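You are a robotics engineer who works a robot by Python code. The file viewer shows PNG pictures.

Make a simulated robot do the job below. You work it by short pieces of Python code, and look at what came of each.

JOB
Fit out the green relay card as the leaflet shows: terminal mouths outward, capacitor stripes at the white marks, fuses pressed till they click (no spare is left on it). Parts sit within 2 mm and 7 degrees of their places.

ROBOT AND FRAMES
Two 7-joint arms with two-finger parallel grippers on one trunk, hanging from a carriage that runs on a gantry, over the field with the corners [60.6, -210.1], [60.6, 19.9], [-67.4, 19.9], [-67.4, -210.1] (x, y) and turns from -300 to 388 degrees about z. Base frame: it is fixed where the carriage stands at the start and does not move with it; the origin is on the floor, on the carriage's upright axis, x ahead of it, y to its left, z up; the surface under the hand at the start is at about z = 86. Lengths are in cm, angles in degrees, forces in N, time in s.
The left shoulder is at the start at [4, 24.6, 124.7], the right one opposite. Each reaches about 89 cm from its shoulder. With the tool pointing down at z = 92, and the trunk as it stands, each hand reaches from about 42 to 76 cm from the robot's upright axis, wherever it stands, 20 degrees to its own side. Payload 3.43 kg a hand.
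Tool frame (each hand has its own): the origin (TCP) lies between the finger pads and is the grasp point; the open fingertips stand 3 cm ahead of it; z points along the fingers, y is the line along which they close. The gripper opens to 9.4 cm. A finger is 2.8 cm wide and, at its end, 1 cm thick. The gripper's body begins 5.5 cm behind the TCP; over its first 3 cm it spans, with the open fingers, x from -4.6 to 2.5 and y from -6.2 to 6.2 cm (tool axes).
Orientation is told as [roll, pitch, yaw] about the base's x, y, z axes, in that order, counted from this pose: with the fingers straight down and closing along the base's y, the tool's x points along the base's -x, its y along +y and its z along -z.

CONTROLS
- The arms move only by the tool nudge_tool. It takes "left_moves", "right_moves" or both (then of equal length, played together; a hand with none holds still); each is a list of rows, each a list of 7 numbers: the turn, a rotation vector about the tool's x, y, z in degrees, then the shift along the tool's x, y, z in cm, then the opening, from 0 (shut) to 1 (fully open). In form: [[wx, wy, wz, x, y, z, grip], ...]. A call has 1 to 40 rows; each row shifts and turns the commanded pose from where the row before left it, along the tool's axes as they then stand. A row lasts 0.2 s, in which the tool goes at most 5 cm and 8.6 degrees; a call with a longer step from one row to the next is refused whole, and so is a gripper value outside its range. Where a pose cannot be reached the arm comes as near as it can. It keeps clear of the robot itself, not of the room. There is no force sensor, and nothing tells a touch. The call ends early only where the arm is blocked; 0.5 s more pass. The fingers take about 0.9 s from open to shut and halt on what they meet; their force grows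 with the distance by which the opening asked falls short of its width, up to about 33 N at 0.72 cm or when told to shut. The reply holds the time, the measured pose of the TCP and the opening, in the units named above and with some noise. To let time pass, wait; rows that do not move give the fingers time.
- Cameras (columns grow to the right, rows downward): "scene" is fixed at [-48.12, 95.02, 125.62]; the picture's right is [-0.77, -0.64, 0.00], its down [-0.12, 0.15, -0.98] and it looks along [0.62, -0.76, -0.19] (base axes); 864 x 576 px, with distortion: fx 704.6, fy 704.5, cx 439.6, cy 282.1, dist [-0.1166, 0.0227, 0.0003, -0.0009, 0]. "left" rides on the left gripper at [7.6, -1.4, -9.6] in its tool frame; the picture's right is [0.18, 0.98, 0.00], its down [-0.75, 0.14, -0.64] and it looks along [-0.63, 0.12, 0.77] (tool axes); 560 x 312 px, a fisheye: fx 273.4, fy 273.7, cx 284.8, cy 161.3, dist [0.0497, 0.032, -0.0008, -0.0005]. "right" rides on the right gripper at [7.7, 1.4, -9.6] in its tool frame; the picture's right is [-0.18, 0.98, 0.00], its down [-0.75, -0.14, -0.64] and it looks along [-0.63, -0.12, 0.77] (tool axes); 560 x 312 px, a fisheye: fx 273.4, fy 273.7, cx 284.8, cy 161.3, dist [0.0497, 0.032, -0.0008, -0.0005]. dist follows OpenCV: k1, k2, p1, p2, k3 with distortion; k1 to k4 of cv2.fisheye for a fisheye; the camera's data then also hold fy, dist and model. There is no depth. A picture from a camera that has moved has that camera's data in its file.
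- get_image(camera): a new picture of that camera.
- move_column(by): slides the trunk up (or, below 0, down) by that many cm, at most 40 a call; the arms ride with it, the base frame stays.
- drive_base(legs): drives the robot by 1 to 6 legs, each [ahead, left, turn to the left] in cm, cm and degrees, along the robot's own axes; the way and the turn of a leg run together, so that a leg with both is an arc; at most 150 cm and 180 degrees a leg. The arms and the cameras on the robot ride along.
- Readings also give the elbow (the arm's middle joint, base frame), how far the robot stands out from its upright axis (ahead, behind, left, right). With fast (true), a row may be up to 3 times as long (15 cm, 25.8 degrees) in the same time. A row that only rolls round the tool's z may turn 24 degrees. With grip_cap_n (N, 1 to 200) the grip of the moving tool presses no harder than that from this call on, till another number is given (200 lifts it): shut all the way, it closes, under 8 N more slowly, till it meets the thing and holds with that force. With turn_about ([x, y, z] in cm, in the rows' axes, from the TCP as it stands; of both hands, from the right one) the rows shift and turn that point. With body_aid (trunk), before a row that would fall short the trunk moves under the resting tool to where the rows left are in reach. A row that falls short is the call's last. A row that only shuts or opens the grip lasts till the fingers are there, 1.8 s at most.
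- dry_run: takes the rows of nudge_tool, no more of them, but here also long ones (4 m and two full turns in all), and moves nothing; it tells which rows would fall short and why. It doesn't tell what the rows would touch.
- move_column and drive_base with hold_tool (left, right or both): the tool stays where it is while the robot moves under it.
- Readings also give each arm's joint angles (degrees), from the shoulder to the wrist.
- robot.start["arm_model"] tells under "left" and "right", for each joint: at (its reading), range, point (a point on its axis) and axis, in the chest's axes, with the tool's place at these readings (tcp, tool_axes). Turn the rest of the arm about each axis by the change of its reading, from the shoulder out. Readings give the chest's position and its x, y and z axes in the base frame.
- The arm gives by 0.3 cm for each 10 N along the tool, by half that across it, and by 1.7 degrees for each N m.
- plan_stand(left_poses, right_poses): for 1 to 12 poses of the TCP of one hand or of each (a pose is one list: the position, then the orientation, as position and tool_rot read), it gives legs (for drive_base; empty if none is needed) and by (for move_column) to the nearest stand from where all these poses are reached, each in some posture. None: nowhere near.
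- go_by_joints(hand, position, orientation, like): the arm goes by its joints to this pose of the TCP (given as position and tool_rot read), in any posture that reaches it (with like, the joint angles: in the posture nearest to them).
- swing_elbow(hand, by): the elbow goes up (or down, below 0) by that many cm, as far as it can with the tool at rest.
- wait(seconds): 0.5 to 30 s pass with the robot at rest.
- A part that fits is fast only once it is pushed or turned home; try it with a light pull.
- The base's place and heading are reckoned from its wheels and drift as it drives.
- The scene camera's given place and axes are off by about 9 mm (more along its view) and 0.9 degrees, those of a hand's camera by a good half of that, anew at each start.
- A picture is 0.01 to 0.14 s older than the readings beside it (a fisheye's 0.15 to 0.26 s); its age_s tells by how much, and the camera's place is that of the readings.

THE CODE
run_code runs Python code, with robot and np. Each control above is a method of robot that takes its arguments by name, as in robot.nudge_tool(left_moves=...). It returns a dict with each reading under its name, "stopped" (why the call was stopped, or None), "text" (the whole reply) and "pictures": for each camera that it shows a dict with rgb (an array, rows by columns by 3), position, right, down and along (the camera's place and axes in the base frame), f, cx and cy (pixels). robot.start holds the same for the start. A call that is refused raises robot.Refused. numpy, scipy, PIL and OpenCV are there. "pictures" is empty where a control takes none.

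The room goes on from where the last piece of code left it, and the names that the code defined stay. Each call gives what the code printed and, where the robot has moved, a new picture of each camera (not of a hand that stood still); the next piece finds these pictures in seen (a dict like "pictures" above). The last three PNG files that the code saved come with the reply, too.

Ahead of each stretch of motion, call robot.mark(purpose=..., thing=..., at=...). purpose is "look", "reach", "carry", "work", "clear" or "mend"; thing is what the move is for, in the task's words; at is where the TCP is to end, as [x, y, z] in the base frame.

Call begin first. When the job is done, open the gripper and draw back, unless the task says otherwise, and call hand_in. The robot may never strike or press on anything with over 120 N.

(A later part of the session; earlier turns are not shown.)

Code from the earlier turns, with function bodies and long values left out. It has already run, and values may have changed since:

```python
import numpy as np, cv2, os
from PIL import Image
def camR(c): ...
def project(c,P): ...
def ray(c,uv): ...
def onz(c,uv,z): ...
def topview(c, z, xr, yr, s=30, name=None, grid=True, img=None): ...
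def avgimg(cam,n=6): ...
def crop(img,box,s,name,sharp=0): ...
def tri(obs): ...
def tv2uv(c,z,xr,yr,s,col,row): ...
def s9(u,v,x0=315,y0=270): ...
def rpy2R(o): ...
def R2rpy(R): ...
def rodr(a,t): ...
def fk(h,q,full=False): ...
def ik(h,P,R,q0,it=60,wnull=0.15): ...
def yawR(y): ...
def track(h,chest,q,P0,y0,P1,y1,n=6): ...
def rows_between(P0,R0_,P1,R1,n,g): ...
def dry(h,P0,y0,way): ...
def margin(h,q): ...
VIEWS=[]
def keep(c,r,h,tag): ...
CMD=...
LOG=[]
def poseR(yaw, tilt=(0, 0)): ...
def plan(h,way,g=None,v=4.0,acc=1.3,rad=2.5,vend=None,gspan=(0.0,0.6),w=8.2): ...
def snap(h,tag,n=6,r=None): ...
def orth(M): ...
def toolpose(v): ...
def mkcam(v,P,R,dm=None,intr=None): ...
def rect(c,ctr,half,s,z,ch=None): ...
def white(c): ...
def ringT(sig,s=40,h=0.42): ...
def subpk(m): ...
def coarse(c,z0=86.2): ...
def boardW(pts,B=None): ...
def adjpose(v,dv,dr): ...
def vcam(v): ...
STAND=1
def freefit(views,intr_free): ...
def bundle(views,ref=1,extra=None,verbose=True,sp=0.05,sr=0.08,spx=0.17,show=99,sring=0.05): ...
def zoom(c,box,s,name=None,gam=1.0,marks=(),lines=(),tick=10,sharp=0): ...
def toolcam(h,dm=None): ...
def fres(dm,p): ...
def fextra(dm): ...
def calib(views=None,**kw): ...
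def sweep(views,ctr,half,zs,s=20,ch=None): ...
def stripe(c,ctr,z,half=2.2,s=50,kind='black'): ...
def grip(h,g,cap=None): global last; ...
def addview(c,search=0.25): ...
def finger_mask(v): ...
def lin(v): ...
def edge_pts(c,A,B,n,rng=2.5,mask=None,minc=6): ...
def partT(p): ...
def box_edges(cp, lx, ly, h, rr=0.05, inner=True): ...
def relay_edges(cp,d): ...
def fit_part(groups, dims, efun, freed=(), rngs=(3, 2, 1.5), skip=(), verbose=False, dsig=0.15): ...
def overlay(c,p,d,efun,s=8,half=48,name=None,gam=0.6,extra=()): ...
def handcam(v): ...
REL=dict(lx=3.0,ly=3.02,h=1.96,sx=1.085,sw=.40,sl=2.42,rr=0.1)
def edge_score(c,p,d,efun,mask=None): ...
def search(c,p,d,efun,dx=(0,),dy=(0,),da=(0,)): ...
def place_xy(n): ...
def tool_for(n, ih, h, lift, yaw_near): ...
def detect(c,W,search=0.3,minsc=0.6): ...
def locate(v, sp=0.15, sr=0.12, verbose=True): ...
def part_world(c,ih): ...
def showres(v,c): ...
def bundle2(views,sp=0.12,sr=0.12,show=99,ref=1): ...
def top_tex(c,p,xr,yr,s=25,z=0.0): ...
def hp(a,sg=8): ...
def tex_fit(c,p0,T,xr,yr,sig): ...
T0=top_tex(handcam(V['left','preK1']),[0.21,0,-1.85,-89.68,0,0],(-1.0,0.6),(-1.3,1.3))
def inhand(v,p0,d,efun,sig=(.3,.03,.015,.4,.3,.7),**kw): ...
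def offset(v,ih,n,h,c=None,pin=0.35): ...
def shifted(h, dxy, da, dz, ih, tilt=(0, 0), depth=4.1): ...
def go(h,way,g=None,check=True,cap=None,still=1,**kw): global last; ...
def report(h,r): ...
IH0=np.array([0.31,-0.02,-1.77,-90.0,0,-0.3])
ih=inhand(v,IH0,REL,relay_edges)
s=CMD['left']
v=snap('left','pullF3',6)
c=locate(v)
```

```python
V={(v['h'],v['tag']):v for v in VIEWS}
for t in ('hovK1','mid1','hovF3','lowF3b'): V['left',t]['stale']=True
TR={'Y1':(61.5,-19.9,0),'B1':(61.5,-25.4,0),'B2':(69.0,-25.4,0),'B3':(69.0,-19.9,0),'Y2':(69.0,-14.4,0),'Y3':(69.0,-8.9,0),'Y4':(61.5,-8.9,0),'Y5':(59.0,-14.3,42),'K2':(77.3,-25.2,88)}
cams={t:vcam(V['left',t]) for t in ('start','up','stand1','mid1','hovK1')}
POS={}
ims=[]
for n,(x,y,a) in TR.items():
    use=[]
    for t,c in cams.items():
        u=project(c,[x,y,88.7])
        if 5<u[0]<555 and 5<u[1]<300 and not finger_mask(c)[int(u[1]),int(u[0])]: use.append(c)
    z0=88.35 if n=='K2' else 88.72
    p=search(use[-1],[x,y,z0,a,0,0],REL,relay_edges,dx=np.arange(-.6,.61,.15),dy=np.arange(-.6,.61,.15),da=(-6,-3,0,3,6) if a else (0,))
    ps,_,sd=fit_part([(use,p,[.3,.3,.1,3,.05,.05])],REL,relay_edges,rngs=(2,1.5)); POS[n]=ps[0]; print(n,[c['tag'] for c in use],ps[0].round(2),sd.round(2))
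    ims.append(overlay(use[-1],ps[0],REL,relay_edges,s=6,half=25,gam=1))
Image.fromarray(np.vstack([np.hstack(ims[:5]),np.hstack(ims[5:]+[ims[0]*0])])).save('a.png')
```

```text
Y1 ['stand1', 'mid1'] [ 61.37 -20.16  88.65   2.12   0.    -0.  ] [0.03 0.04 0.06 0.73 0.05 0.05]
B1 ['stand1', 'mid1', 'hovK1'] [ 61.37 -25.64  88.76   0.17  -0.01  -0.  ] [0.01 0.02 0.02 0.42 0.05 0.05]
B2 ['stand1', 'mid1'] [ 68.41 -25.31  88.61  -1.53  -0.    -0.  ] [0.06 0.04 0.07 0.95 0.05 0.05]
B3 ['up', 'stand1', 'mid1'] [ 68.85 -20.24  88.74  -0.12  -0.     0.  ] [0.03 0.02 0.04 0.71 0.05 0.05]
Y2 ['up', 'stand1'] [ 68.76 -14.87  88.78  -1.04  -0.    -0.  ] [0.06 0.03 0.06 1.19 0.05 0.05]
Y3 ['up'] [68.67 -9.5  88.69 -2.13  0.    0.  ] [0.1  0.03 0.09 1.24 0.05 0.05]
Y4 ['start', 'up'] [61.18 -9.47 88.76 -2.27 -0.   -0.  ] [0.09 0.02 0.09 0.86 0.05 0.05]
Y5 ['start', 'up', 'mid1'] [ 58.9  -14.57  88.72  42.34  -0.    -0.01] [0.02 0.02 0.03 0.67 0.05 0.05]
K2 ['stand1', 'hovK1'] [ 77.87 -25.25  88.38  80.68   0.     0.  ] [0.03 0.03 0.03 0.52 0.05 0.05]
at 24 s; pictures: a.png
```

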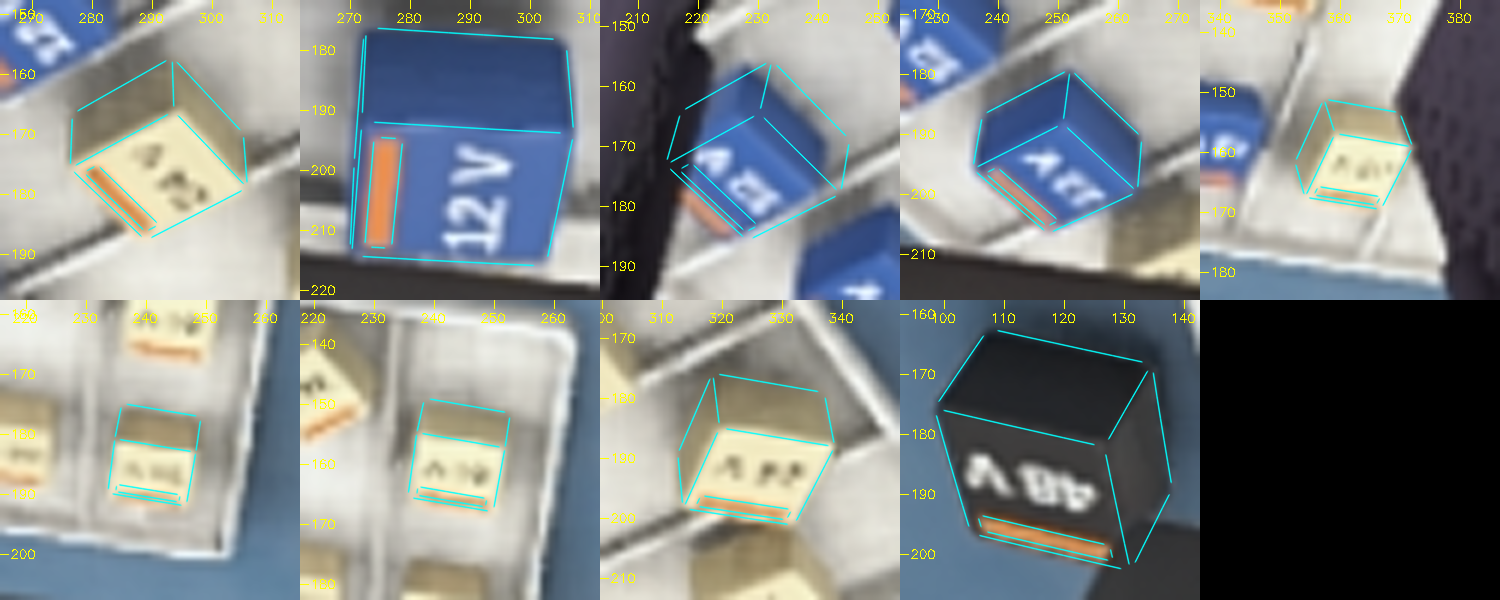

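```python
def seq(h,segs,cap=None,still=1,check=True):
    # segs: ('grip',width) or (waypoints,dict(options))
    global last
    save=dict(CMD[h]); rows=[]
    try:
        for sg in segs:
            if isinstance(sg[0],str):
                if sg[0]=='grip': CMD[h]=dict(CMD[h],g=sg[1]/9.4); rows.append([0,0,0,0,0,0,float(sg[1]/9.4)])
                else: rows+=[[0,0,0,0,0,0,float(CMD[h]['g'])]]*sg[1]
            else:
                kw=dict(sg[1]); wd=kw.pop('width',None)
                r_,end,g=plan(h,sg[0],None if wd is None else wd/9.4,**kw); rows+=r_
                CMD[h]=dict(P=end[:3].copy(),yaw=end[3],tilt=end[4:].copy(),g=g)
        rows+=[[0,0,0,0,0,0,float(CMD[h]['g'])]]*still
        assert len(rows)<=40,len(rows)
        if check:
            d=robot.dry_run(**{h+'_moves':rows})
            if 'every row is in reach' not in d['text']: raise RuntimeError(d['text'])
        r=robot.nudge_tool(**{h+'_moves':rows},**({} if cap is None else dict(grip_cap_n=cap)))
    except Exception:
        CMD[h]=save; raise
    last=r; LOG.append((h,dict(CMD[h]),{k:v for k,v in r.items() if k!='pictures'})); print(len(rows),'rows',end=' '); report(h,r); return r
def here(h='left',dz=0): s=CMD[h]; return (s['P'][0],s['P'][1],s['P'][2]+dz,s['yaw'])
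def atz(z,h='left'): s=CMD[h]; return (s['P'][0],s['P'][1],z,s['yaw'])
def mark(p,thing,at): robot.mark(purpose=p,thing=thing,at=[round(float(x),2) for x in at[:3]])
for n,(x,y) in dict(Y1=(61.37,-20.22),B1=(61.37,-25.64),B2=(68.85,-25.66),B3=(68.87,-20.25),Y2=(68.88,-14.87),Y3=(68.9,-9.48),Y4=(61.42,-9.45)).items(): POS[n]=np.array([x,y,88.72,-0.3,0,0])
OFF=np.array([-0.05,-0.06,0.0])   # true minus commanded place of the TCP
mark('work','black 48 V relay',atz(91.4))
seq('left',[([atz(91.28)],dict(v=.4,acc=.6)),('grip',3.7)],still=0)
v=snap('left','relF3',6); addview(v,0.3); c=locate(v)
ps,_,sd=fit_part([([c],np.r_[place_xy('F3')[0]+[0,0,2.0],179.6,0,0],[.1,.1,.05,1,.2,.2])],REL,relay_edges,rngs=(1.5,1.2),verbose=True); print(ps[0].round(3),place_xy('F3'))
overlay(c,ps[0],REL,relay_edges,s=8,name='a.png')
p=POS['Y1']; G=np.r_[p[:2]-OFF[:2],p[2]+1.7,270+p[3]]
mark('reach','beige 24 V relay',G)
seq('left',[([atz(94.6),(G[0],G[1],94.2,G[3]),G],dict(width=4.4,gspan=(.25,.6),rad=1.8))])
v=snap('left','preY1',6); v['st']=STAND
hc=handcam(v); p=search(hc,[0,0,-1.72,90,0,0],REL,relay_edges,dx=np.arange(-.4,.41,.05),dy=np.arange(-.3,.31,.05))
ps,_,sd=fit_part([([hc],p,[.3,.3,.1,2,.2,.2])],REL,relay_edges,rngs=(2,1.5),verbose=True); print(ps[0].round(2))
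overlay(hc,ps[0],REL,relay_edges,s=8,name='b.png',gam=1);
```

```text
3 rows t=25.3 pos [41.63, -33.37, 91.4] err [-0.15 -0.1   0.12] rot [ 0.1  0.2 -0.1] w 3.96 q [92, 0, -113, 111, -68, -7, 110] chest z 129.41 
rings 19 rms 0.11 dv [ 0.09 -0.01 -0.15 -0.    0.12  0.02] P [ 41.69 -33.33  91.26] rpy [ -0.3    0.07 -89.99]
{('relF3', 'x-1-1'): (12, -0.58), ('relF3', 'x-1+1'): (22, 0.94), ('relF3', 'x+1+1'): (21, 0.21), ('relF3', 'y-1+1'): (7, 0.15), ('relF3', 'y+1-1'): (17, 0.11), ('relF3', 'y+1+1'): (15, 0.65), ('relF3', 'z-1-1'): (4, -0.13), ('relF3', 'z+1-1'): (2, -0.78), ('relF3', 'z+1+1'): (7, -0.23), ('relF3', 's_in'): (18, -0.27), ('relF3', 's_out'): (18, 0.16), ('relF3', 's_e+'): (2, 0.11), ('relF3', 's_e-'): (2, 0.8)}
[ 41.665 -33.475  89.852 180.198  -0.029  -0.346] (array([ 41.70336703, -33.61156309,  87.66583666]), np.float64(179.59593977134818))
12 rows t=27.9 pos [61.42, -20.16, 90.49] err [0.   0.   0.07] rot [ 0.3  0.2 -0.3] w 4.39 q [95, 16, -121, 89, -60, 5, 72] chest z 129.84 
{('preY1', 'x-1+1'): (24, 0.03), ('preY1', 'x+1-1'): (22, -0.07), ('preY1', 'x+1+1'): (22, -0.49), ('preY1', 'y-1-1'): (20, 0.12), ('preY1', 'y-1+1'): (21, 0.14), ('preY1', 'y+1+1'): (22, 0.76), ('preY1', 'z-1-1'): (8, -0.21), ('preY1', 'z-1+1'): (5, -0.71), ('preY1', 'z+1+1'): (7, -0.25), ('preY1', 's_in'): (18, -0.04), ('preY1', 's_out'): (18, -0.3), ('preY1', 's_e+'): (2, 0.07), ('preY1', 's_e-'): (2, -0.02)}
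[-0.01 -0.02 -1.82 90.56  0.05 -0.05]
at 28 s; pictures: scene, left, a.png, b.png
```

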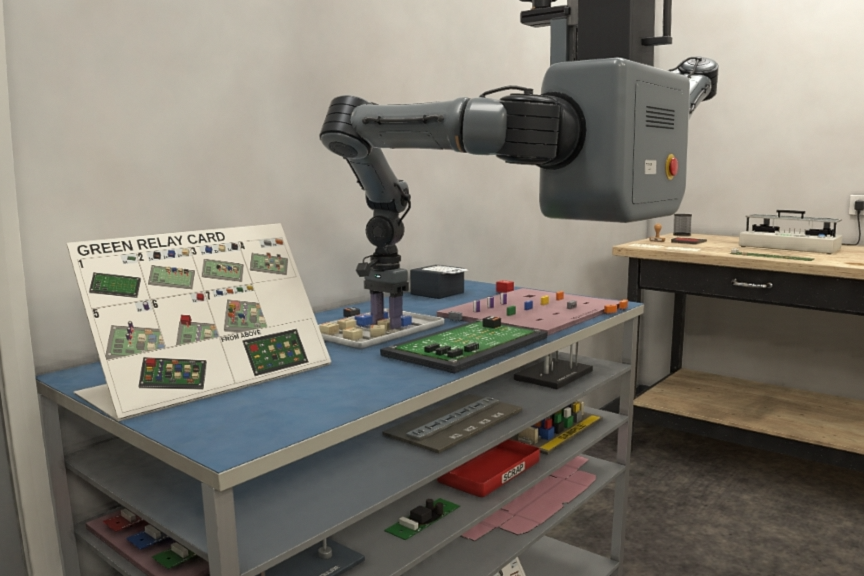

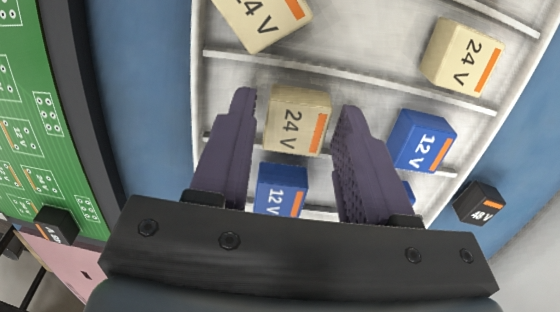

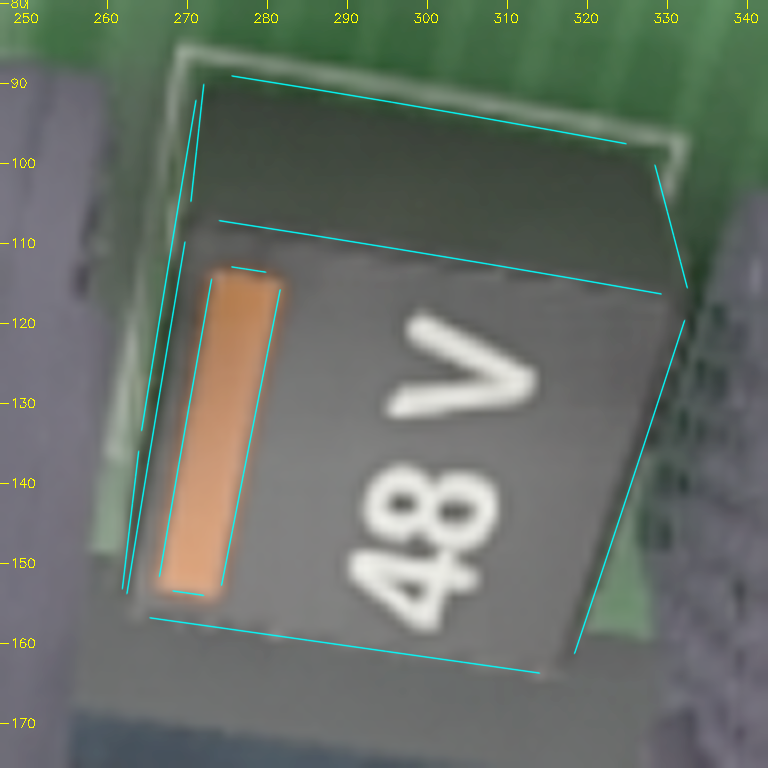

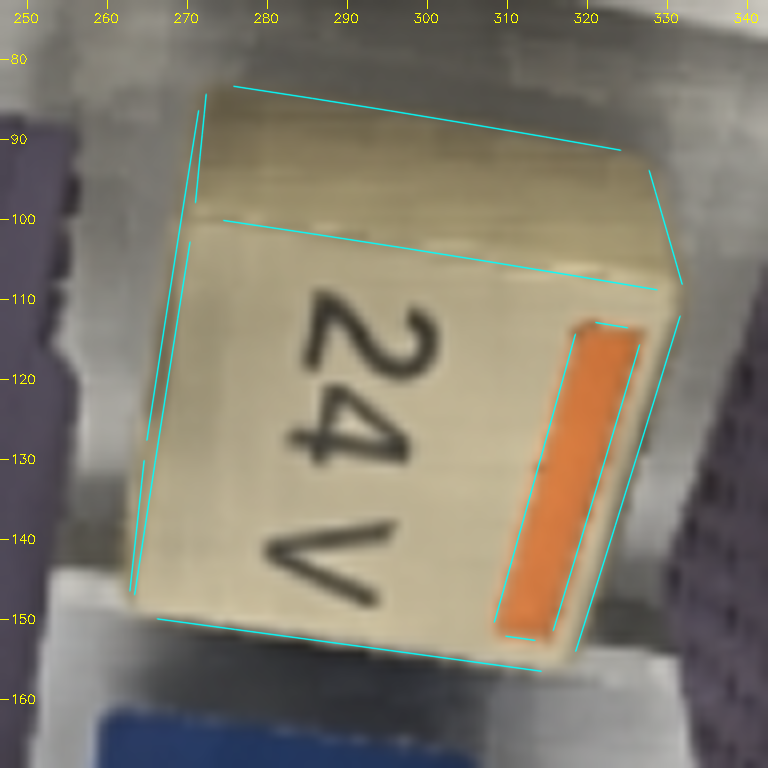

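```python
def fit_hand(v,p0,d,efun,sig,srch=True,name=None,verbose=False,**kw):
    hc=handcam(v); p=np.array(p0,float)
    if srch: p=search(hc,p,d,efun,dx=np.arange(-.3,.31,.04))
    ps,_,sd=fit_part([([hc],p,sig)],d,efun,rngs=(1.8,1.3),verbose=verbose,**kw)
    if name: overlay(hc,ps[0],d,efun,s=8,name=name,gam=0.8)
    return ps[0]
SIGH=(.3,.02,.03,.3,.2,.5)
def carry(n,ih,h,thing,yaw_near,zsafe,lift=1.0,off=None,**kw):
    T=tool_for(n,ih,h,lift,yaw_near); T[:3]-=OFF if off is None else off; s=CMD['left']; dy=T[3]-s['yaw']
    mark('carry',thing,T-[0,0,lift,0])
    return seq('left',[([(*s['P'][:2],zsafe,s['yaw']+np.clip(dy*.02,-2,2)),(T[0],T[1],zsafe,T[3]-np.clip(dy*.03,-4,4)),T],dict(rad=1.8,acc=1.1,**kw))],still=2)
def measure(tag,n,ih0,d,efun,h,sig=SIGH,name=None,srch=False,**kw):
    v=snap('left',tag,8); addview(v,0.3); c=locate(v); ih=fit_hand(v,ih0,d,efun,sig,srch=srch,name=name,**kw)
    print('true-cmd',(c['P']-CMD['left']['P']).round(2),end=' ')
    return (v,ih)+offset(v,ih,n,h)
pre=ps[0]
grip('left',0.0,cap=20)
v=snap('left','gripY1',6); v['st']=STAND
IH=fit_hand(v,[pre[0],-0.01,pre[2],90,0,0],REL,relay_edges,(.3,.03,.08,.5,.3,.7)); print('pre',pre.round(2),'held',IH.round(2))
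carry('F2',IH,2.0,'beige 24 V relay',90,94.8)
v,ih,dxy,da,gap,tilt=measure('hovF2','F2',IH,REL,relay_edges,2.0,name='a.png')
```

```text
t=29.2 pos [61.38, -20.2, 90.51] err [-0.04 -0.04  0.09] rot [0.3 0.1 0. ] w 3.06 q [95, 16, -121, 89, -61, 5, 72] chest z 129.84 
pre [-0.01 -0.02 -1.82 90.56  0.05 -0.05] held [-0.07 -0.01 -1.63 89.83 -0.16  0.15]
29 rows t=35.1 pos [41.72, -28.88, 92.35] err [-0.06 -0.11  0.06] rot [-0.1  0.  -0.1] w 3.06 q [111, -5, -132, 121, -43, -1, -64] chest z 129.78 
rings 21 rms 0.10 dv [ 0.01 -0.05 -0.1   0.05 -0.06  0.29] P [ 41.7  -28.95  92.26] rpy [-0.11  0.02 90.01]
true-cmd [-0.08 -0.17 -0.03] F2: in hand [-0.1  -0.03 -1.59 89.89 -0.15  0.21] | to go xy [0.006 0.146] yaw -0.30 gap 1.01 tilt fix [ 0.23 -0.04]
at 35 s; pictures: scene, left, a.png
```

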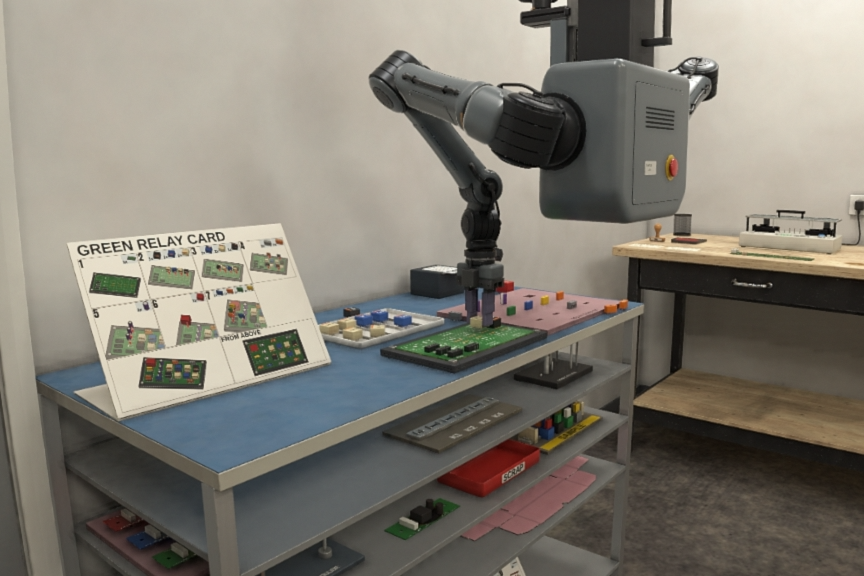

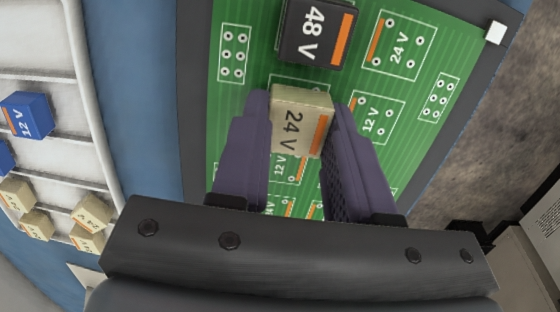

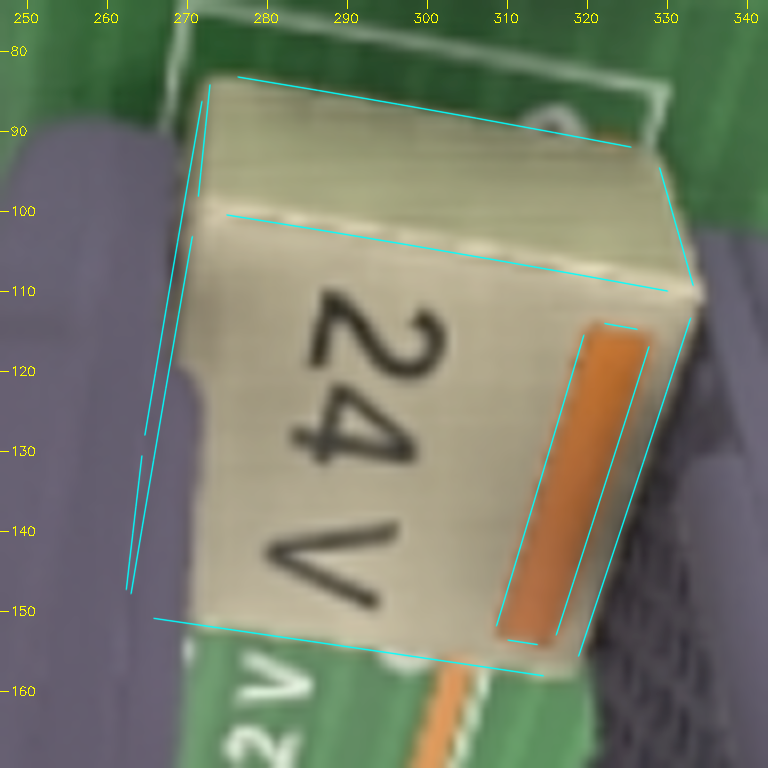

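```python
V={(v['h'],v['tag']):v for v in VIEWS}
vp=V['left','preY1']; print(addview(vp,0.35)); cp_=locate(vp)
zs=np.arange(88.3,89.2,0.02)
def sweep2(c1,c2,ctr,half=(1.3,1.3),zs=zs):
    # height at which two views of a top agree, with the side-ways misfit left
    best=[]
    for z in zs:
        ps=[]
        for c in (c1,c2):
            p,_,_=rect(c,ctr,half,25,z,c['rgb'].astype(np.float32).mean(2)); p=cv2.GaussianBlur(p,(0,0),2.0); p=p-cv2.GaussianBlur(p,(0,0),10); ps.append(p)
        best.append(np.sum(ps[0]*ps[1])/np.linalg.norm(ps[0])/np.linalg.norm(ps[1]))
    k=int(np.argmax(best)); return round(zs[k],2),round(best[k],2)
cF2=vcam(V['left','hovF2'])
print('B1',sweep2(cp_,cF2,POS['B1'][:2]+[-.2,0],(.8,1.1)),sweep2(cp_,vcam(V['left','hovK1']),POS['B1'][:2]+[-.2,0],(.8,1.1)),sweep2(cp_,vcam(V['left','mid1']),POS['B1'][:2]+[-.2,0],(.8,1.1)))
print('B3',sweep2(cp_,vcam(V['left','mid1']),POS['B3'][:2]),'Y1',sweep2(cp_,vcam(V['left','mid1']),POS['Y1'][:2]))
print('pre, world',part_world(cp_,pre).round(2))
TY=top_tex(handcam(vp),pre,(-1.0,1.35),(-1.3,1.3))
TY2=top_tex(handcam(vp),pre,(-0.85,0.5),(-1.3,1.3))
for t in ('gripY1','hovF2'):
    print(t,*[np.round(k,3) for k in tex_fit(handcam(V['left',t]),ih,TY,(-1.0,1.35),(-1.3,1.3),[.3,.3,.3,2,.01,.01])],*[np.round(k,3) for k in tex_fit(handcam(V['left',t]),ih,TY2,(-0.85,0.5),(-1.3,1.3),[.3,.3,.3,2,.01,.01])])
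# the seated black relay, seen from the other side now
pk=np.r_[place_xy('F3')[0]+[0,0,2.0],179.6,0,0]
for cc in (cF2,vcam(V['left','relF3']),vcam(V['left','pressF3'])):
    print(*[np.round(k,3) for k in tex_fit(cc,pk,T0,(-1.0,0.6),(-1.3,1.3),[.3,.3,.3,2,.01,.01])],*[np.round(k,3) for k in tex_fit(cc,pk,T0,(-1.0,0.6),(-1.3,1.3),[.3,.3,.001,2,.01,.01])])
```

```text
16
rings 25 rms 0.08 dv [0.02 0.03 0.19 0.04 0.17 0.02] P [ 61.41 -20.14  90.66] rpy [ -0.37   0.33 -90.6 ]
B1 (np.float64(88.74), np.float32(0.92)) (np.float64(88.76), np.float32(0.98)) (np.float64(88.76), np.float32(0.94))
B3 (np.float64(88.74), np.float32(0.87)) Y1 (np.float64(88.74), np.float32(0.85))
pre, world [ 61.38 -20.12  88.84  -0.04   0.42   0.29]
gripY1 [-0.101 -0.018 -1.581 89.767 -0.156  0.216] 0.97 [-0.078 -0.015 -1.615 89.666 -0.149  0.205] 0.984
hovF2 [-0.07  -0.012 -1.628 89.665 -0.151  0.205] 0.965 [-0.074 -0.013 -1.623 89.7   -0.149  0.206] 0.985
[ 41.679 -33.582  89.676 180.302  -0.     -0.001] 0.991 [ 41.678 -33.58   89.666 180.287  -0.     -0.002] 0.991
[ 41.678 -33.586  89.708 180.315   0.002   0.002] 0.991 [ 41.686 -33.614  89.667 180.254   0.003   0.011] 0.99
[ 41.689 -33.603  89.688 180.14    0.      0.003] 0.992 [ 41.693 -33.618  89.666 180.108   0.001   0.008] 0.992
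at 35 s; pictures: none, as the robot has not moved
```

```python
SIGZ=(.3,.02,.003,.3,.2,.5)
v=V['left','hovF2']
ih=fit_hand(v,[-0.02,-0.01,-1.70,89.9,0,0],REL,relay_edges,SIGZ,srch=False,verbose=True)
pre2=fit_hand(vp,[0.03,-0.01,-1.91,90.5,0,0],REL,relay_edges,(.3,.3,.003,2,.1,.1),srch=False)
TY=top_tex(handcam(vp),pre2,(-0.85,0.5),(-1.3,1.3)); print(pre2.round(3))
print(*[np.round(k,3) for k in tex_fit(handcam(v),ih,TY,(-0.85,0.5),(-1.3,1.3),[.3,.3,.3,2,.01,.01])])
dxy,da,gap,tilt=offset(v,ih,'F2',2.0)
def enter(dxy,da,gap,ih,to=0.27,depth=4.1):
    a=shifted('left',dxy,da,-min(0.2,max(gap-0.72,0)),ih,depth=depth); b=list(a); b[2]=CMD['left']['P'][2]-(gap-to)
    seq('left',[([a],dict(v=.5,acc=3)),([b],dict(v=.25,acc=3))],still=2)
mark('work','beige 24 V relay',here(dz=-gap))
enter(dxy,da,gap,ih)
v,ih2,dxy,da,gap,tilt=measure('inF2','F2',ih,REL,relay_edges,2.0,sig=SIGZ)
```

```text
{('hovF2', 'x-1+1'): (21, -0.36), ('hovF2', 'x+1-1'): (22, 0.24), ('hovF2', 'x+1+1'): (22, 0.32), ('hovF2', 'y-1-1'): (2, 1.2), ('hovF2', 'z-1+1'): (2, -0.85), ('hovF2', 'z+1+1'): (3, 0.85), ('hovF2', 's_in'): (18, 0.01), ('hovF2', 's_out'): (1, -0.13), ('hovF2', 's_e+'): (1, -0.04), ('hovF2', 's_e-'): (2, -0.46)}
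[ 0.047  0.005 -1.909 90.816 -0.041 -0.011]
[-0.008  0.013 -1.725 89.927 -0.059  0.077] 0.986
F2: in hand [-0.04  0.   -1.7  89.8  -0.06  0.08] | to go xy [0.028 0.08 ] yaw -0.21 gap 0.90 tilt fix [0.1  0.05]
5 rows t=36.3 pos [41.71, -28.91, 91.74] err [-0.1  -0.22  0.08] rot [-0.1  0.   0.2] w 3.06 q [108, -3, -130, 120, -46, -2, -65] chest z 129.82 
rings 22 rms 0.13 dv [-0.01 -0.04 -0.13  0.04 -0.04  0.06] P [ 41.75 -28.89  91.64] rpy [-0.09 -0.01 89.85]
true-cmd [-0.07 -0.19 -0.02] F2: in hand [-0.04  0.   -1.7  89.73 -0.17  0.16] | to go xy [-0.008  0.022] yaw 0.01 gap 0.28 tilt fix [ 0.15 -0.07]
at 36 s; pictures: scene, left
```

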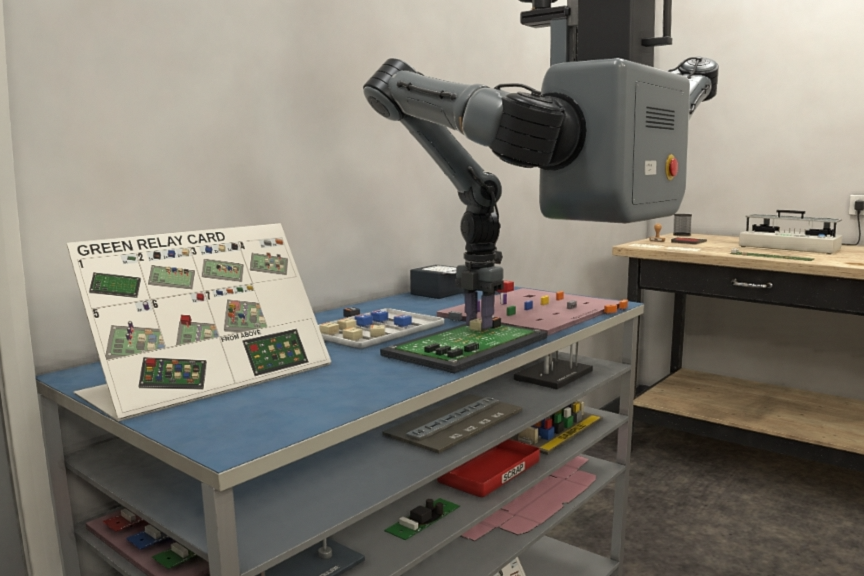

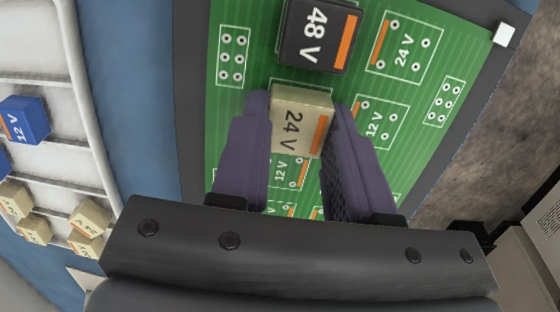

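```python
def home(thing,n,gap,ih,d,efun,h,over=0.18,openw=3.6,sig=None):
    mark('work',thing,here(dz=-gap))
    seq('left',[([here(dz=-gap-over)],dict(v=.3,acc=3))],still=1)
    v=snap('left','home'+n,6); addview(v,0.3); c=locate(v,verbose=False); o=offset(v,ih,n,h)
    assert o[2]<0.13,'not home'
    mark('clear',thing,here(dz=3))
    seq('left',[('grip',openw)],still=0)
def reach(thing,p,yaw,ztcp,width,zup=94.6,zover=None,off=(-0.03,-0.05),gspan=(.25,.6),still=2):
    G=np.r_[p[0]-off[0],p[1]-off[1],ztcp,yaw]; s=CMD['left']; dy=yaw-s['yaw']
    mark('reach',thing,G)
    seq('left',[([(*s['P'][:2],zup,s['yaw']),(G[0],G[1],zup-.3 if zover is None else zover,G[3]),G],dict(width=width,gspan=gspan,rad=1.8,acc=1.1))],still=still)
def look_pre(tag,p0,d,efun,name=None,da=(0,)):
    v=snap('left',tag,6); n=addview(v,0.35)
    if n>=6: locate(v)
    hc=handcam(v); p=search(hc,p0,d,efun,dx=np.arange(-.4,.41,.05),dy=np.arange(-.3,.31,.05),da=da)
    ps,_,sd=fit_part([([hc],p,[.3,.3,.003,2,.1,.1])],d,efun,rngs=(2,1.5)); print('before the grip',ps[0].round(2))
    if name: overlay(hc,ps[0],d,efun,s=8,name=name,gam=.8)
    return v,ps[0]
home('beige 24 V relay','F2',gap,ih2,REL,relay_edges,2.0)
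reach('blue 12 V relay',POS['B1'],89.7,90.42,4.4,off=(-0.03,-0.12))
vp,pre=look_pre('preB1',[0,0,-1.70,-90,0,0],REL,relay_edges,'a.png')
```

```text
3 rows t=37.0 pos [41.78, -28.74, 91.49] err [-0.03 -0.05  0.28] rot [-0.1  0.   0.2] w 3.06 q [108, -3, -130, 120, -46, -3, -65] chest z 129.83 
F2: in hand [-0.04  0.   -1.7  89.73 -0.17  0.16] | to go xy [-0.009 -0.012] yaw 0.03 gap 0.03 tilt fix [ 0.2  -0.05]
1 rows t=38.2 pos [41.76, -28.86, 91.21] err [-0.05 -0.17  0.  ] rot [ 0.   0.  -0.1] w 3.96 q [108, -3, -131, 119, -45, -3, -66] chest z 129.82 
12 rows t=40.9 pos [61.4, -25.63, 90.46] err [ 0.   -0.11  0.04] rot [-0.  -0.2  0.1] w 4.36 q [99, 6, -127, 86, -54, 11, -100] chest z 129.45 
rings 17 rms 0.07 dv [-0.06 -0.06 -0.11 -0.01 -0.09  0.06] P [ 61.34 -25.69  90.32] rpy [-0.3   0.09 89.88]
before the grip [  0.16   0.02  -1.7  -90.04   0.02  -0.05]
at 41 s; pictures: scene, left, a.png
```

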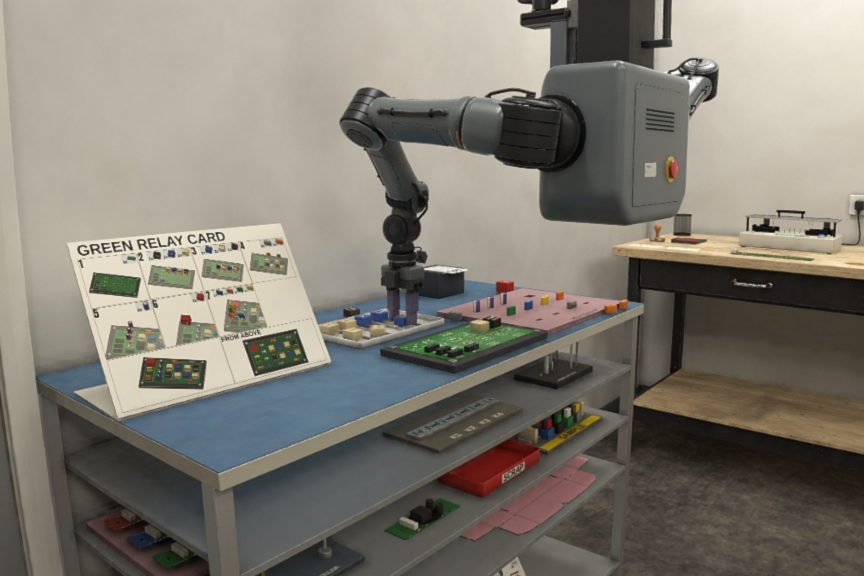

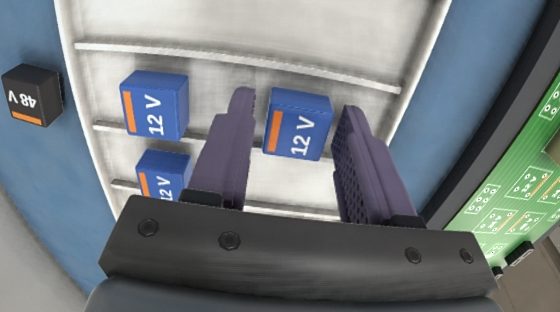

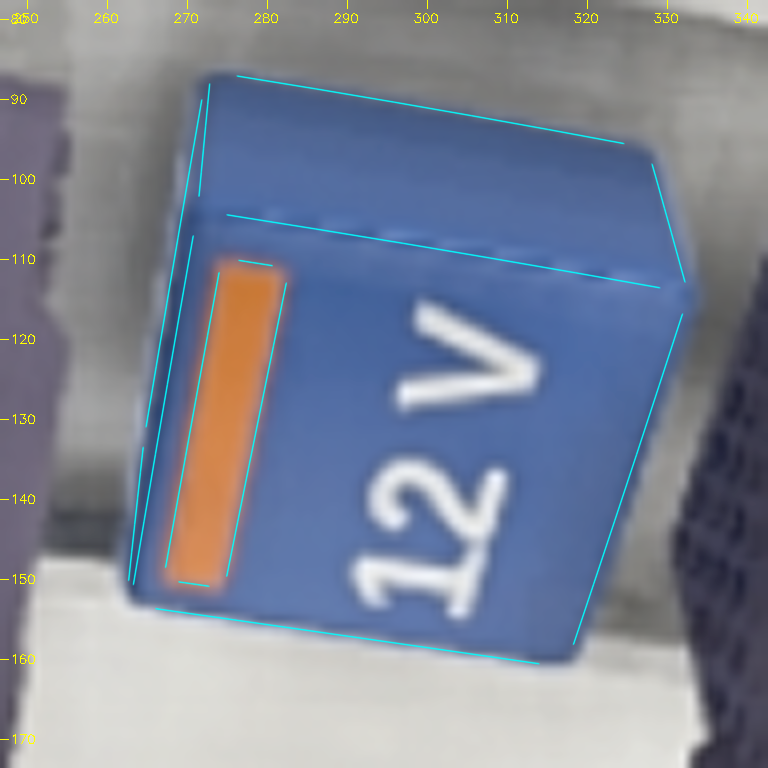

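```python
def zfree(v,p,d,efun):
    ps,_,sd=fit_part([([handcam(v)],p,[.3,.3,.3,2,.1,.1])],d,efun,rngs=(1.5,1.3)); return ps[0]
print('free',zfree(vp,pre,REL,relay_edges).round(2))
grip('left',0.0,cap=20)
v=snap('left','gripB1',6); addview(v,0.35); c=locate(v)
zk=0.5*(88.745-c['P'][2])+0.5*(88.745-CMD['left']['P'][2]+0.03); zf=zfree(v,pre,REL,relay_edges)[2]; print('z by arm',zk,'by size',zf)
z=0.7*zk+0.3*zf
IH=fit_hand(v,[pre[0],-0.01,z,-90,0,0],REL,relay_edges,SIGZ); print('held',IH.round(2))
carry('F1',IH,2.0,'blue 12 V relay',270,94.8,off=np.array([-.05,-.07,0]))
v,ih,dxy,da,gap,tilt=measure('hovF1','F1',IH,REL,relay_edges,2.0,sig=SIGZ,name='a.png'); print(zfree(v,ih,REL,relay_edges).round(2))
```

```text
free [  0.06   0.    -1.53 -89.9    0.06  -0.09]
t=42.1 pos [61.39, -25.62, 90.46] err [-0.01 -0.1   0.04] rot [-0.  -0.2  0.1] w 3.07 q [99, 6, -127, 86, -54, 11, -100] chest z 129.45 
rings 18 rms 0.09 dv [-0.03 -0.11 -0.08 -0.04 -0.09  0.06] P [ 61.36 -25.72  90.34] rpy [-0.3   0.12 89.89]
z by arm -1.6223273085999854 by size -1.6388762768887923
held [  0.12  -0.02  -1.63 -89.8   -0.01  -0.45]
28 rows t=47.8 pos [41.84, -24.0, 92.33] err [-0.01  0.04  0.04] rot [0.  0.1 0.1] w 3.06 q [92, 16, -114, 124, -69, -11, 105] chest z 129.54 
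rings 30 rms 0.12 dv [-0.02 -0.15 -0.01  0.04  0.03  0.09] P [ 41.74 -24.1   92.3 ] rpy [ -0.15   0.11 -90.36]
true-cmd [-0.1  -0.06  0.01] F1: in hand [  0.12  -0.04  -1.63 -90.01   0.1   -0.63] | to go xy [ 0.07  -0.024] yaw -0.03 gap 1.01 tilt fix [-0.74 -0.04]
[  0.06  -0.05  -1.53 -90.06   0.13  -0.66]
at 48 s; pictures: scene, left, a.png
```

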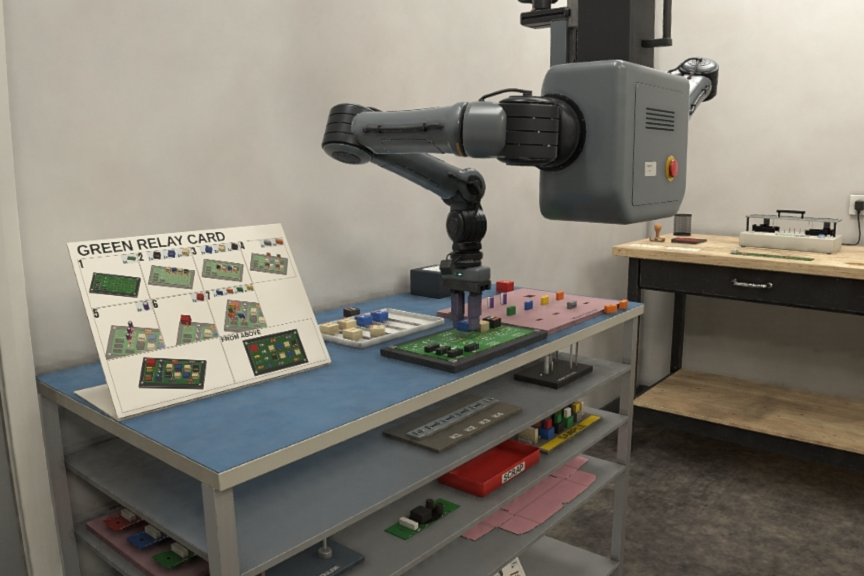

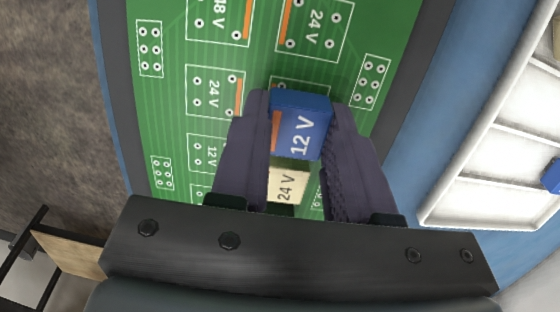

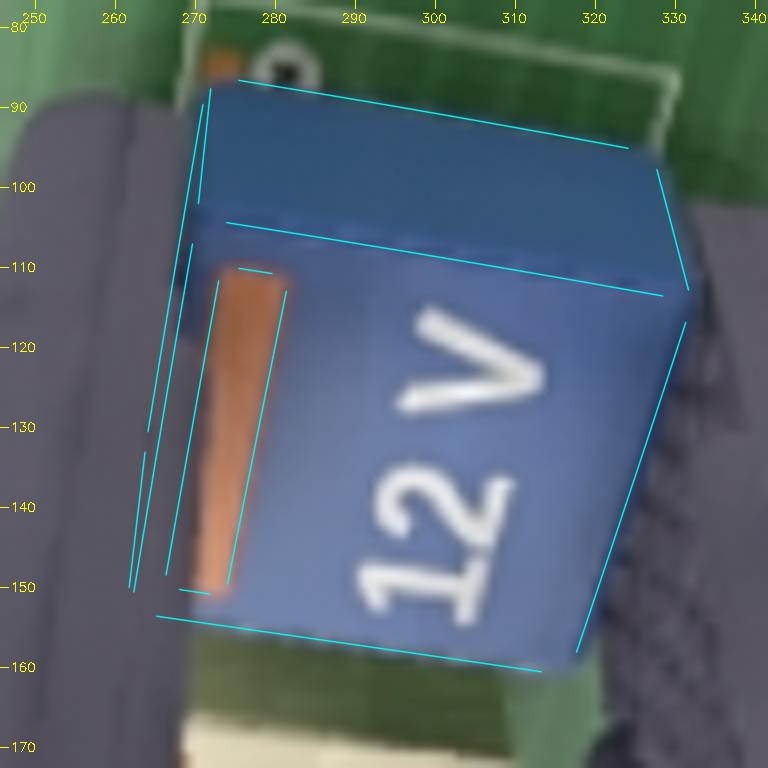

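```python
REL['sx']=1.10
ih[1]=-0.02; ih[5]=-0.3; dxy,da,gap,tilt=offset(v,ih,'F1',2.0)
def insert(thing,n,dxy,da,gap,ih,h,pin=0.5,depth=4.1):
    mark('work',thing,here(dz=-gap))
    enter(dxy,da,gap,ih,to=pin-0.25,depth=depth)
    v=snap('left','in'+n,6); addview(v,0.3); c=locate(v); print('true-cmd',(c['P']-CMD['left']['P']).round(2),end=' ')
    o=offset(v,ih,n,h); assert o[2]<pin-0.12,'pins not in'
    return v,o[2]
v,gap=insert('blue 12 V relay','F1',dxy,da,gap,ih,2.0)
home('blue 12 V relay','F1',gap,ih,REL,relay_edges,2.0)
reach('beige 24 V relay',POS['Y4'],269.7,90.42,4.4,off=(-0.03,-0.03))
vp,pre=look_pre('preY4',[0,0,-1.68,90,0,0],REL,relay_edges,'a.png')
```

```text
F1: in hand [  0.12  -0.02  -1.63 -90.01   0.1   -0.3 ] | to go xy [ 0.053 -0.01 ] yaw -0.03 gap 1.01 tilt fix [-0.41 -0.04]
6 rows t=49.1 pos [41.81, -24.08, 91.83] err [-0.09 -0.03  0.3 ] rot [0.1 0.1 0. ] w 3.06 q [92, 16, -115, 124, -68, -11, 104] chest z 129.55 
rings 31 rms 0.12 dv [ 0.03 -0.07 -0.08  0.06  0.08  0.1 ] P [ 41.88 -24.12  91.81] rpy [ -0.2    0.14 -90.49]
true-cmd [-0.02 -0.07  0.27] F1: in hand [  0.12  -0.02  -1.63 -90.01   0.1   -0.3 ] | to go xy [-0.075  0.01 ] yaw 0.10 gap 0.51 tilt fix [-0.44 -0.1 ]
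Traceback (most recent call last):
  File "code44", line 10, in <module>
    v,gap=insert('blue 12 V relay','F1',dxy,da,gap,ih,2.0)
          ~~~~~~^^^^^^^^^^^^^^^^^^^^^^^^^^^^^^^^^^^^^^^^^^
  File "code44", line 8, in insert
    o=offset(v,ih,n,h); assert o[2]<pin-0.12,'pins not in'
                               ^^^^^^^^^^^^^
AssertionError: pins not in
at 49 s; pictures: scene, left
```

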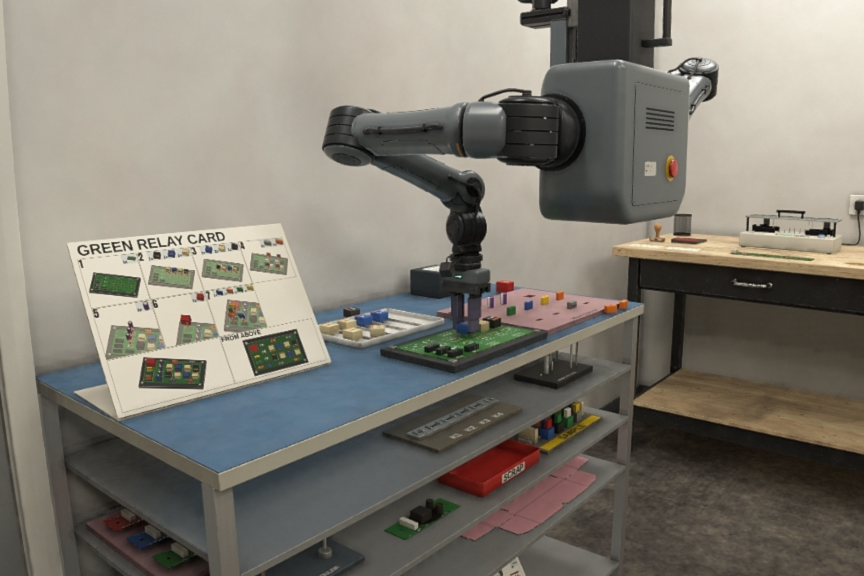

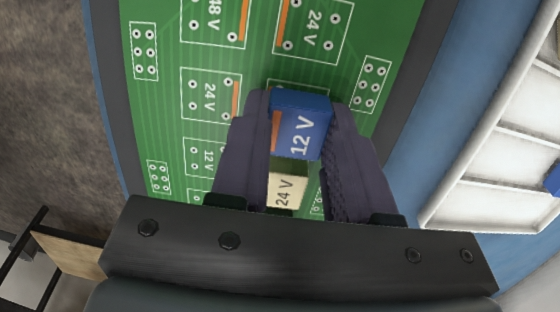

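```python
def retry(thing,n,ih,h,dxy,gap,pin=0.5,k=0.8):
    s=CMD['left']; z0=s['P'][2]; c=vcam(VIEWS[-1]); zc=c['P'][2]
    mark('mend',thing,here(dz=-.25))
    a=(s['P'][0]+k*dxy[0],s['P'][1]+k*dxy[1],zc-0.02,s['yaw']); b=(a[0],a[1],zc-0.25,a[3])
    seq('left',[([a],dict(v=.2,acc=3)),('still',1),([b],dict(v=.15,acc=3))],still=2)
    v=snap('left','re'+n,6); addview(v,0.3); c=locate(v); print('true-cmd',(c['P']-CMD['left']['P']).round(2),end=' ')
    o=offset(v,ih,n,h); assert o[2]<pin-0.12,'pins not in'
    return v,o[2]
v,gap=retry('blue 12 V relay','F1',ih,2.0,np.array([-0.075,0.01]),0.51)
home('blue 12 V relay','F1',gap,ih,REL,relay_edges,2.0)
reach('beige 24 V relay',POS['Y4'],269.7,90.42,4.4,off=(-0.03,-0.03))
vp,pre=look_pre('preY4',[0,0,-1.68,90,0,0],REL,relay_edges,'a.png')
```

```text
7 rows t=50.6 pos [41.81, -24.08, 91.83] err [-0.03 -0.03  0.27] rot [0.1 0.1 0. ] w 3.06 q [92, 16, -115, 124, -69, -11, 104] chest z 129.55 
rings 31 rms 0.11 dv [ 0.03 -0.07 -0.08  0.06  0.09  0.09] P [ 41.88 -24.13  91.81] rpy [ -0.21   0.14 -90.5 ]
true-cmd [ 0.04 -0.08  0.25] F1: in hand [  0.12  -0.02  -1.63 -90.01   0.1   -0.3 ] | to go xy [-0.078  0.012] yaw 0.11 gap 0.51 tilt fix [-0.44 -0.1 ]
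Traceback (most recent call last):
  File "code45", line 10, in <module>
    v,gap=retry('blue 12 V relay','F1',ih,2.0,np.array([-0.075,0.01]),0.51)
          ~~~~~^^^^^^^^^^^^^^^^^^^^^^^^^^^^^^^^^^^^^^^^^^^^^^^^^^^^^^^^^^^^
  File "code45", line 8, in retry
    o=offset(v,ih,n,h); assert o[2]<pin-0.12,'pins not in'
                               ^^^^^^^^^^^^^
AssertionError: pins not in
at 51 s; pictures: scene
```

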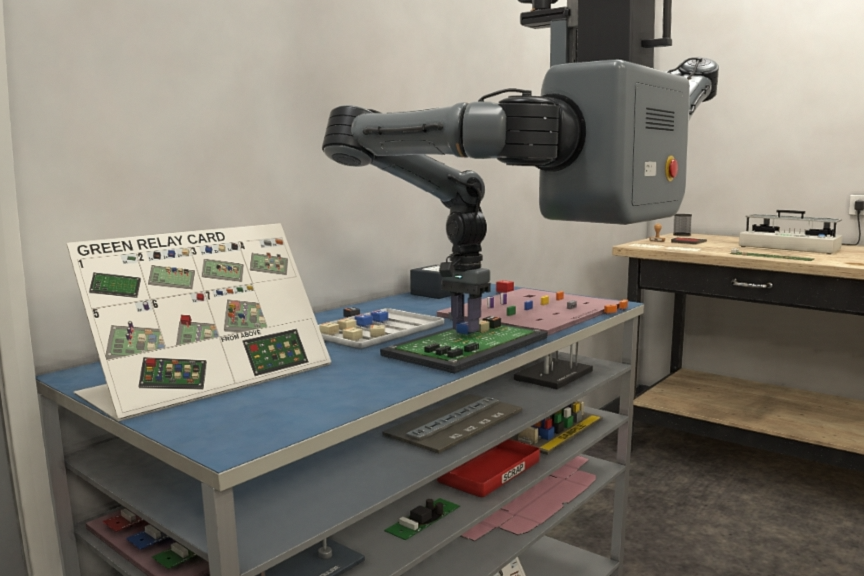

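```python
def retry(thing,n,ih,h,dxy,pin=0.5,k=0.7):
    s=CMD['left']; zc=vcam(VIEWS[-1])['P'][2]
    mark('mend',thing,here(dz=-.25))
    a=(s['P'][0]+k*dxy[0],s['P'][1]+k*dxy[1],zc+0.27,s['yaw']); b=(a[0],a[1],zc-0.25,a[3])
    seq('left',[([a],dict(v=.3,acc=3)),('still',1),([b],dict(v=.2,acc=3))],still=2)
    v=snap('left','re'+n,6); addview(v,0.3); c=locate(v); print('true-cmd',(c['P']-CMD['left']['P']).round(2),end=' ')
    o=offset(v,ih,n,h); assert o[2]<pin-0.12,'pins not in'
    return v,o[2]
v,gap=retry('blue 12 V relay','F1',ih,2.0,np.array([0,0.0]))
home('blue 12 V relay','F1',gap,ih,REL,relay_edges,2.0)
reach('beige 24 V relay',POS['Y4'],269.7,90.42,4.4,off=(-0.03,-0.03))
vp,pre=look_pre('preY4',[0,0,-1.68,90,0,0],REL,relay_edges,'a.png')
```

```text
8 rows t=52.3 pos [41.83, -24.11, 91.74] err [-0.01 -0.06  0.18] rot [0.1 0.1 0. ] w 3.06 q [92, 16, -115, 124, -69, -12, 104] chest z 129.55 
rings 30 rms 0.12 dv [ 0.06 -0.1  -0.02  0.03  0.09  0.11] P [ 41.81 -24.18  91.81] rpy [ -0.18   0.14 -90.46]
true-cmd [-0.03 -0.13  0.25] F1: in hand [  0.12  -0.02  -1.63 -90.01   0.1   -0.3 ] | to go xy [-0.008  0.061] yaw 0.07 gap 0.52 tilt fix [-0.44 -0.07]
Traceback (most recent call last):
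  File "code46", line 10, in <module>
    v,gap=retry('blue 12 V relay','F1',ih,2.0,np.array([0,0.0]))
          ~~~~~^^^^^^^^^^^^^^^^^^^^^^^^^^^^^^^^^^^^^^^^^^^^^^^^^
  File "code46", line 8, in retry
    o=offset(v,ih,n,h); assert o[2]<pin-0.12,'pins not in'
                               ^^^^^^^^^^^^^
AssertionError: pins not in
at 52 s; pictures: scene
```

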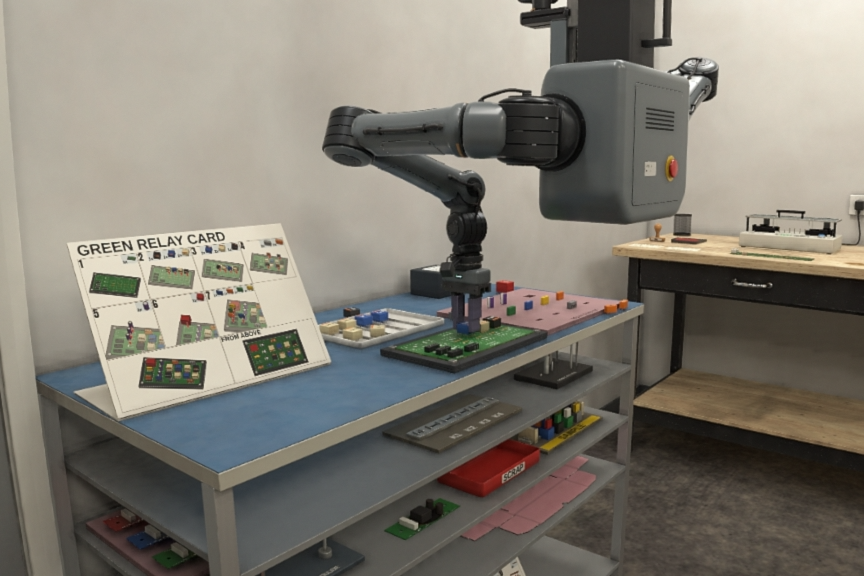

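```python
def slide(thing,n,ih,h,dxy,pin=0.5,lag=0.13,up=0.06):
    s=CMD['left']; u=dxy/np.linalg.norm(dxy); m=dxy+u*lag
    mark('mend',thing,here(dz=-.25))
    a=(s['P'][0]+m[0],s['P'][1]+m[1],s['P'][2]+up,s['yaw'])
    seq('left',[([a],dict(v=.08,acc=3))],still=2)
    v=snap('left','sl'+n,6); addview(v,0.3); c=locate(v); print('true-cmd',(c['P']-CMD['left']['P']).round(2),end=' ')
    return (v,u)+offset(v,ih,n,h)
v,u,dxy,da,gap,tilt=slide('blue 12 V relay','F1',ih,2.0,np.array([-0.008,0.061]))
print(fit_hand(v,ih,REL,relay_edges,SIGZ,srch=False).round(2))
```

```text
5 rows t=53.4 pos [41.74, -23.91, 91.62] err [-0.07 -0.05  0.  ] rot [-0.2  0.1 -0.1] w 3.06 q [92, 17, -115, 124, -68, -12, 104] chest z 129.52 
rings 29 rms 0.11 dv [ 0.02 -0.11 -0.01  0.1   0.09  0.16] P [ 41.78 -24.05  91.59] rpy [ -0.19  -0.14 -90.52]
true-cmd [-0.03 -0.2  -0.02] F1: in hand [  0.12  -0.02  -1.63 -90.01   0.1   -0.3 ] | to go xy [ 0.018 -0.042] yaw 0.13 gap 0.30 tilt fix [-0.16 -0.08]
[  0.12  -0.02  -1.62 -90.04   0.17  -0.61]
at 53 s; pictures: scene
```

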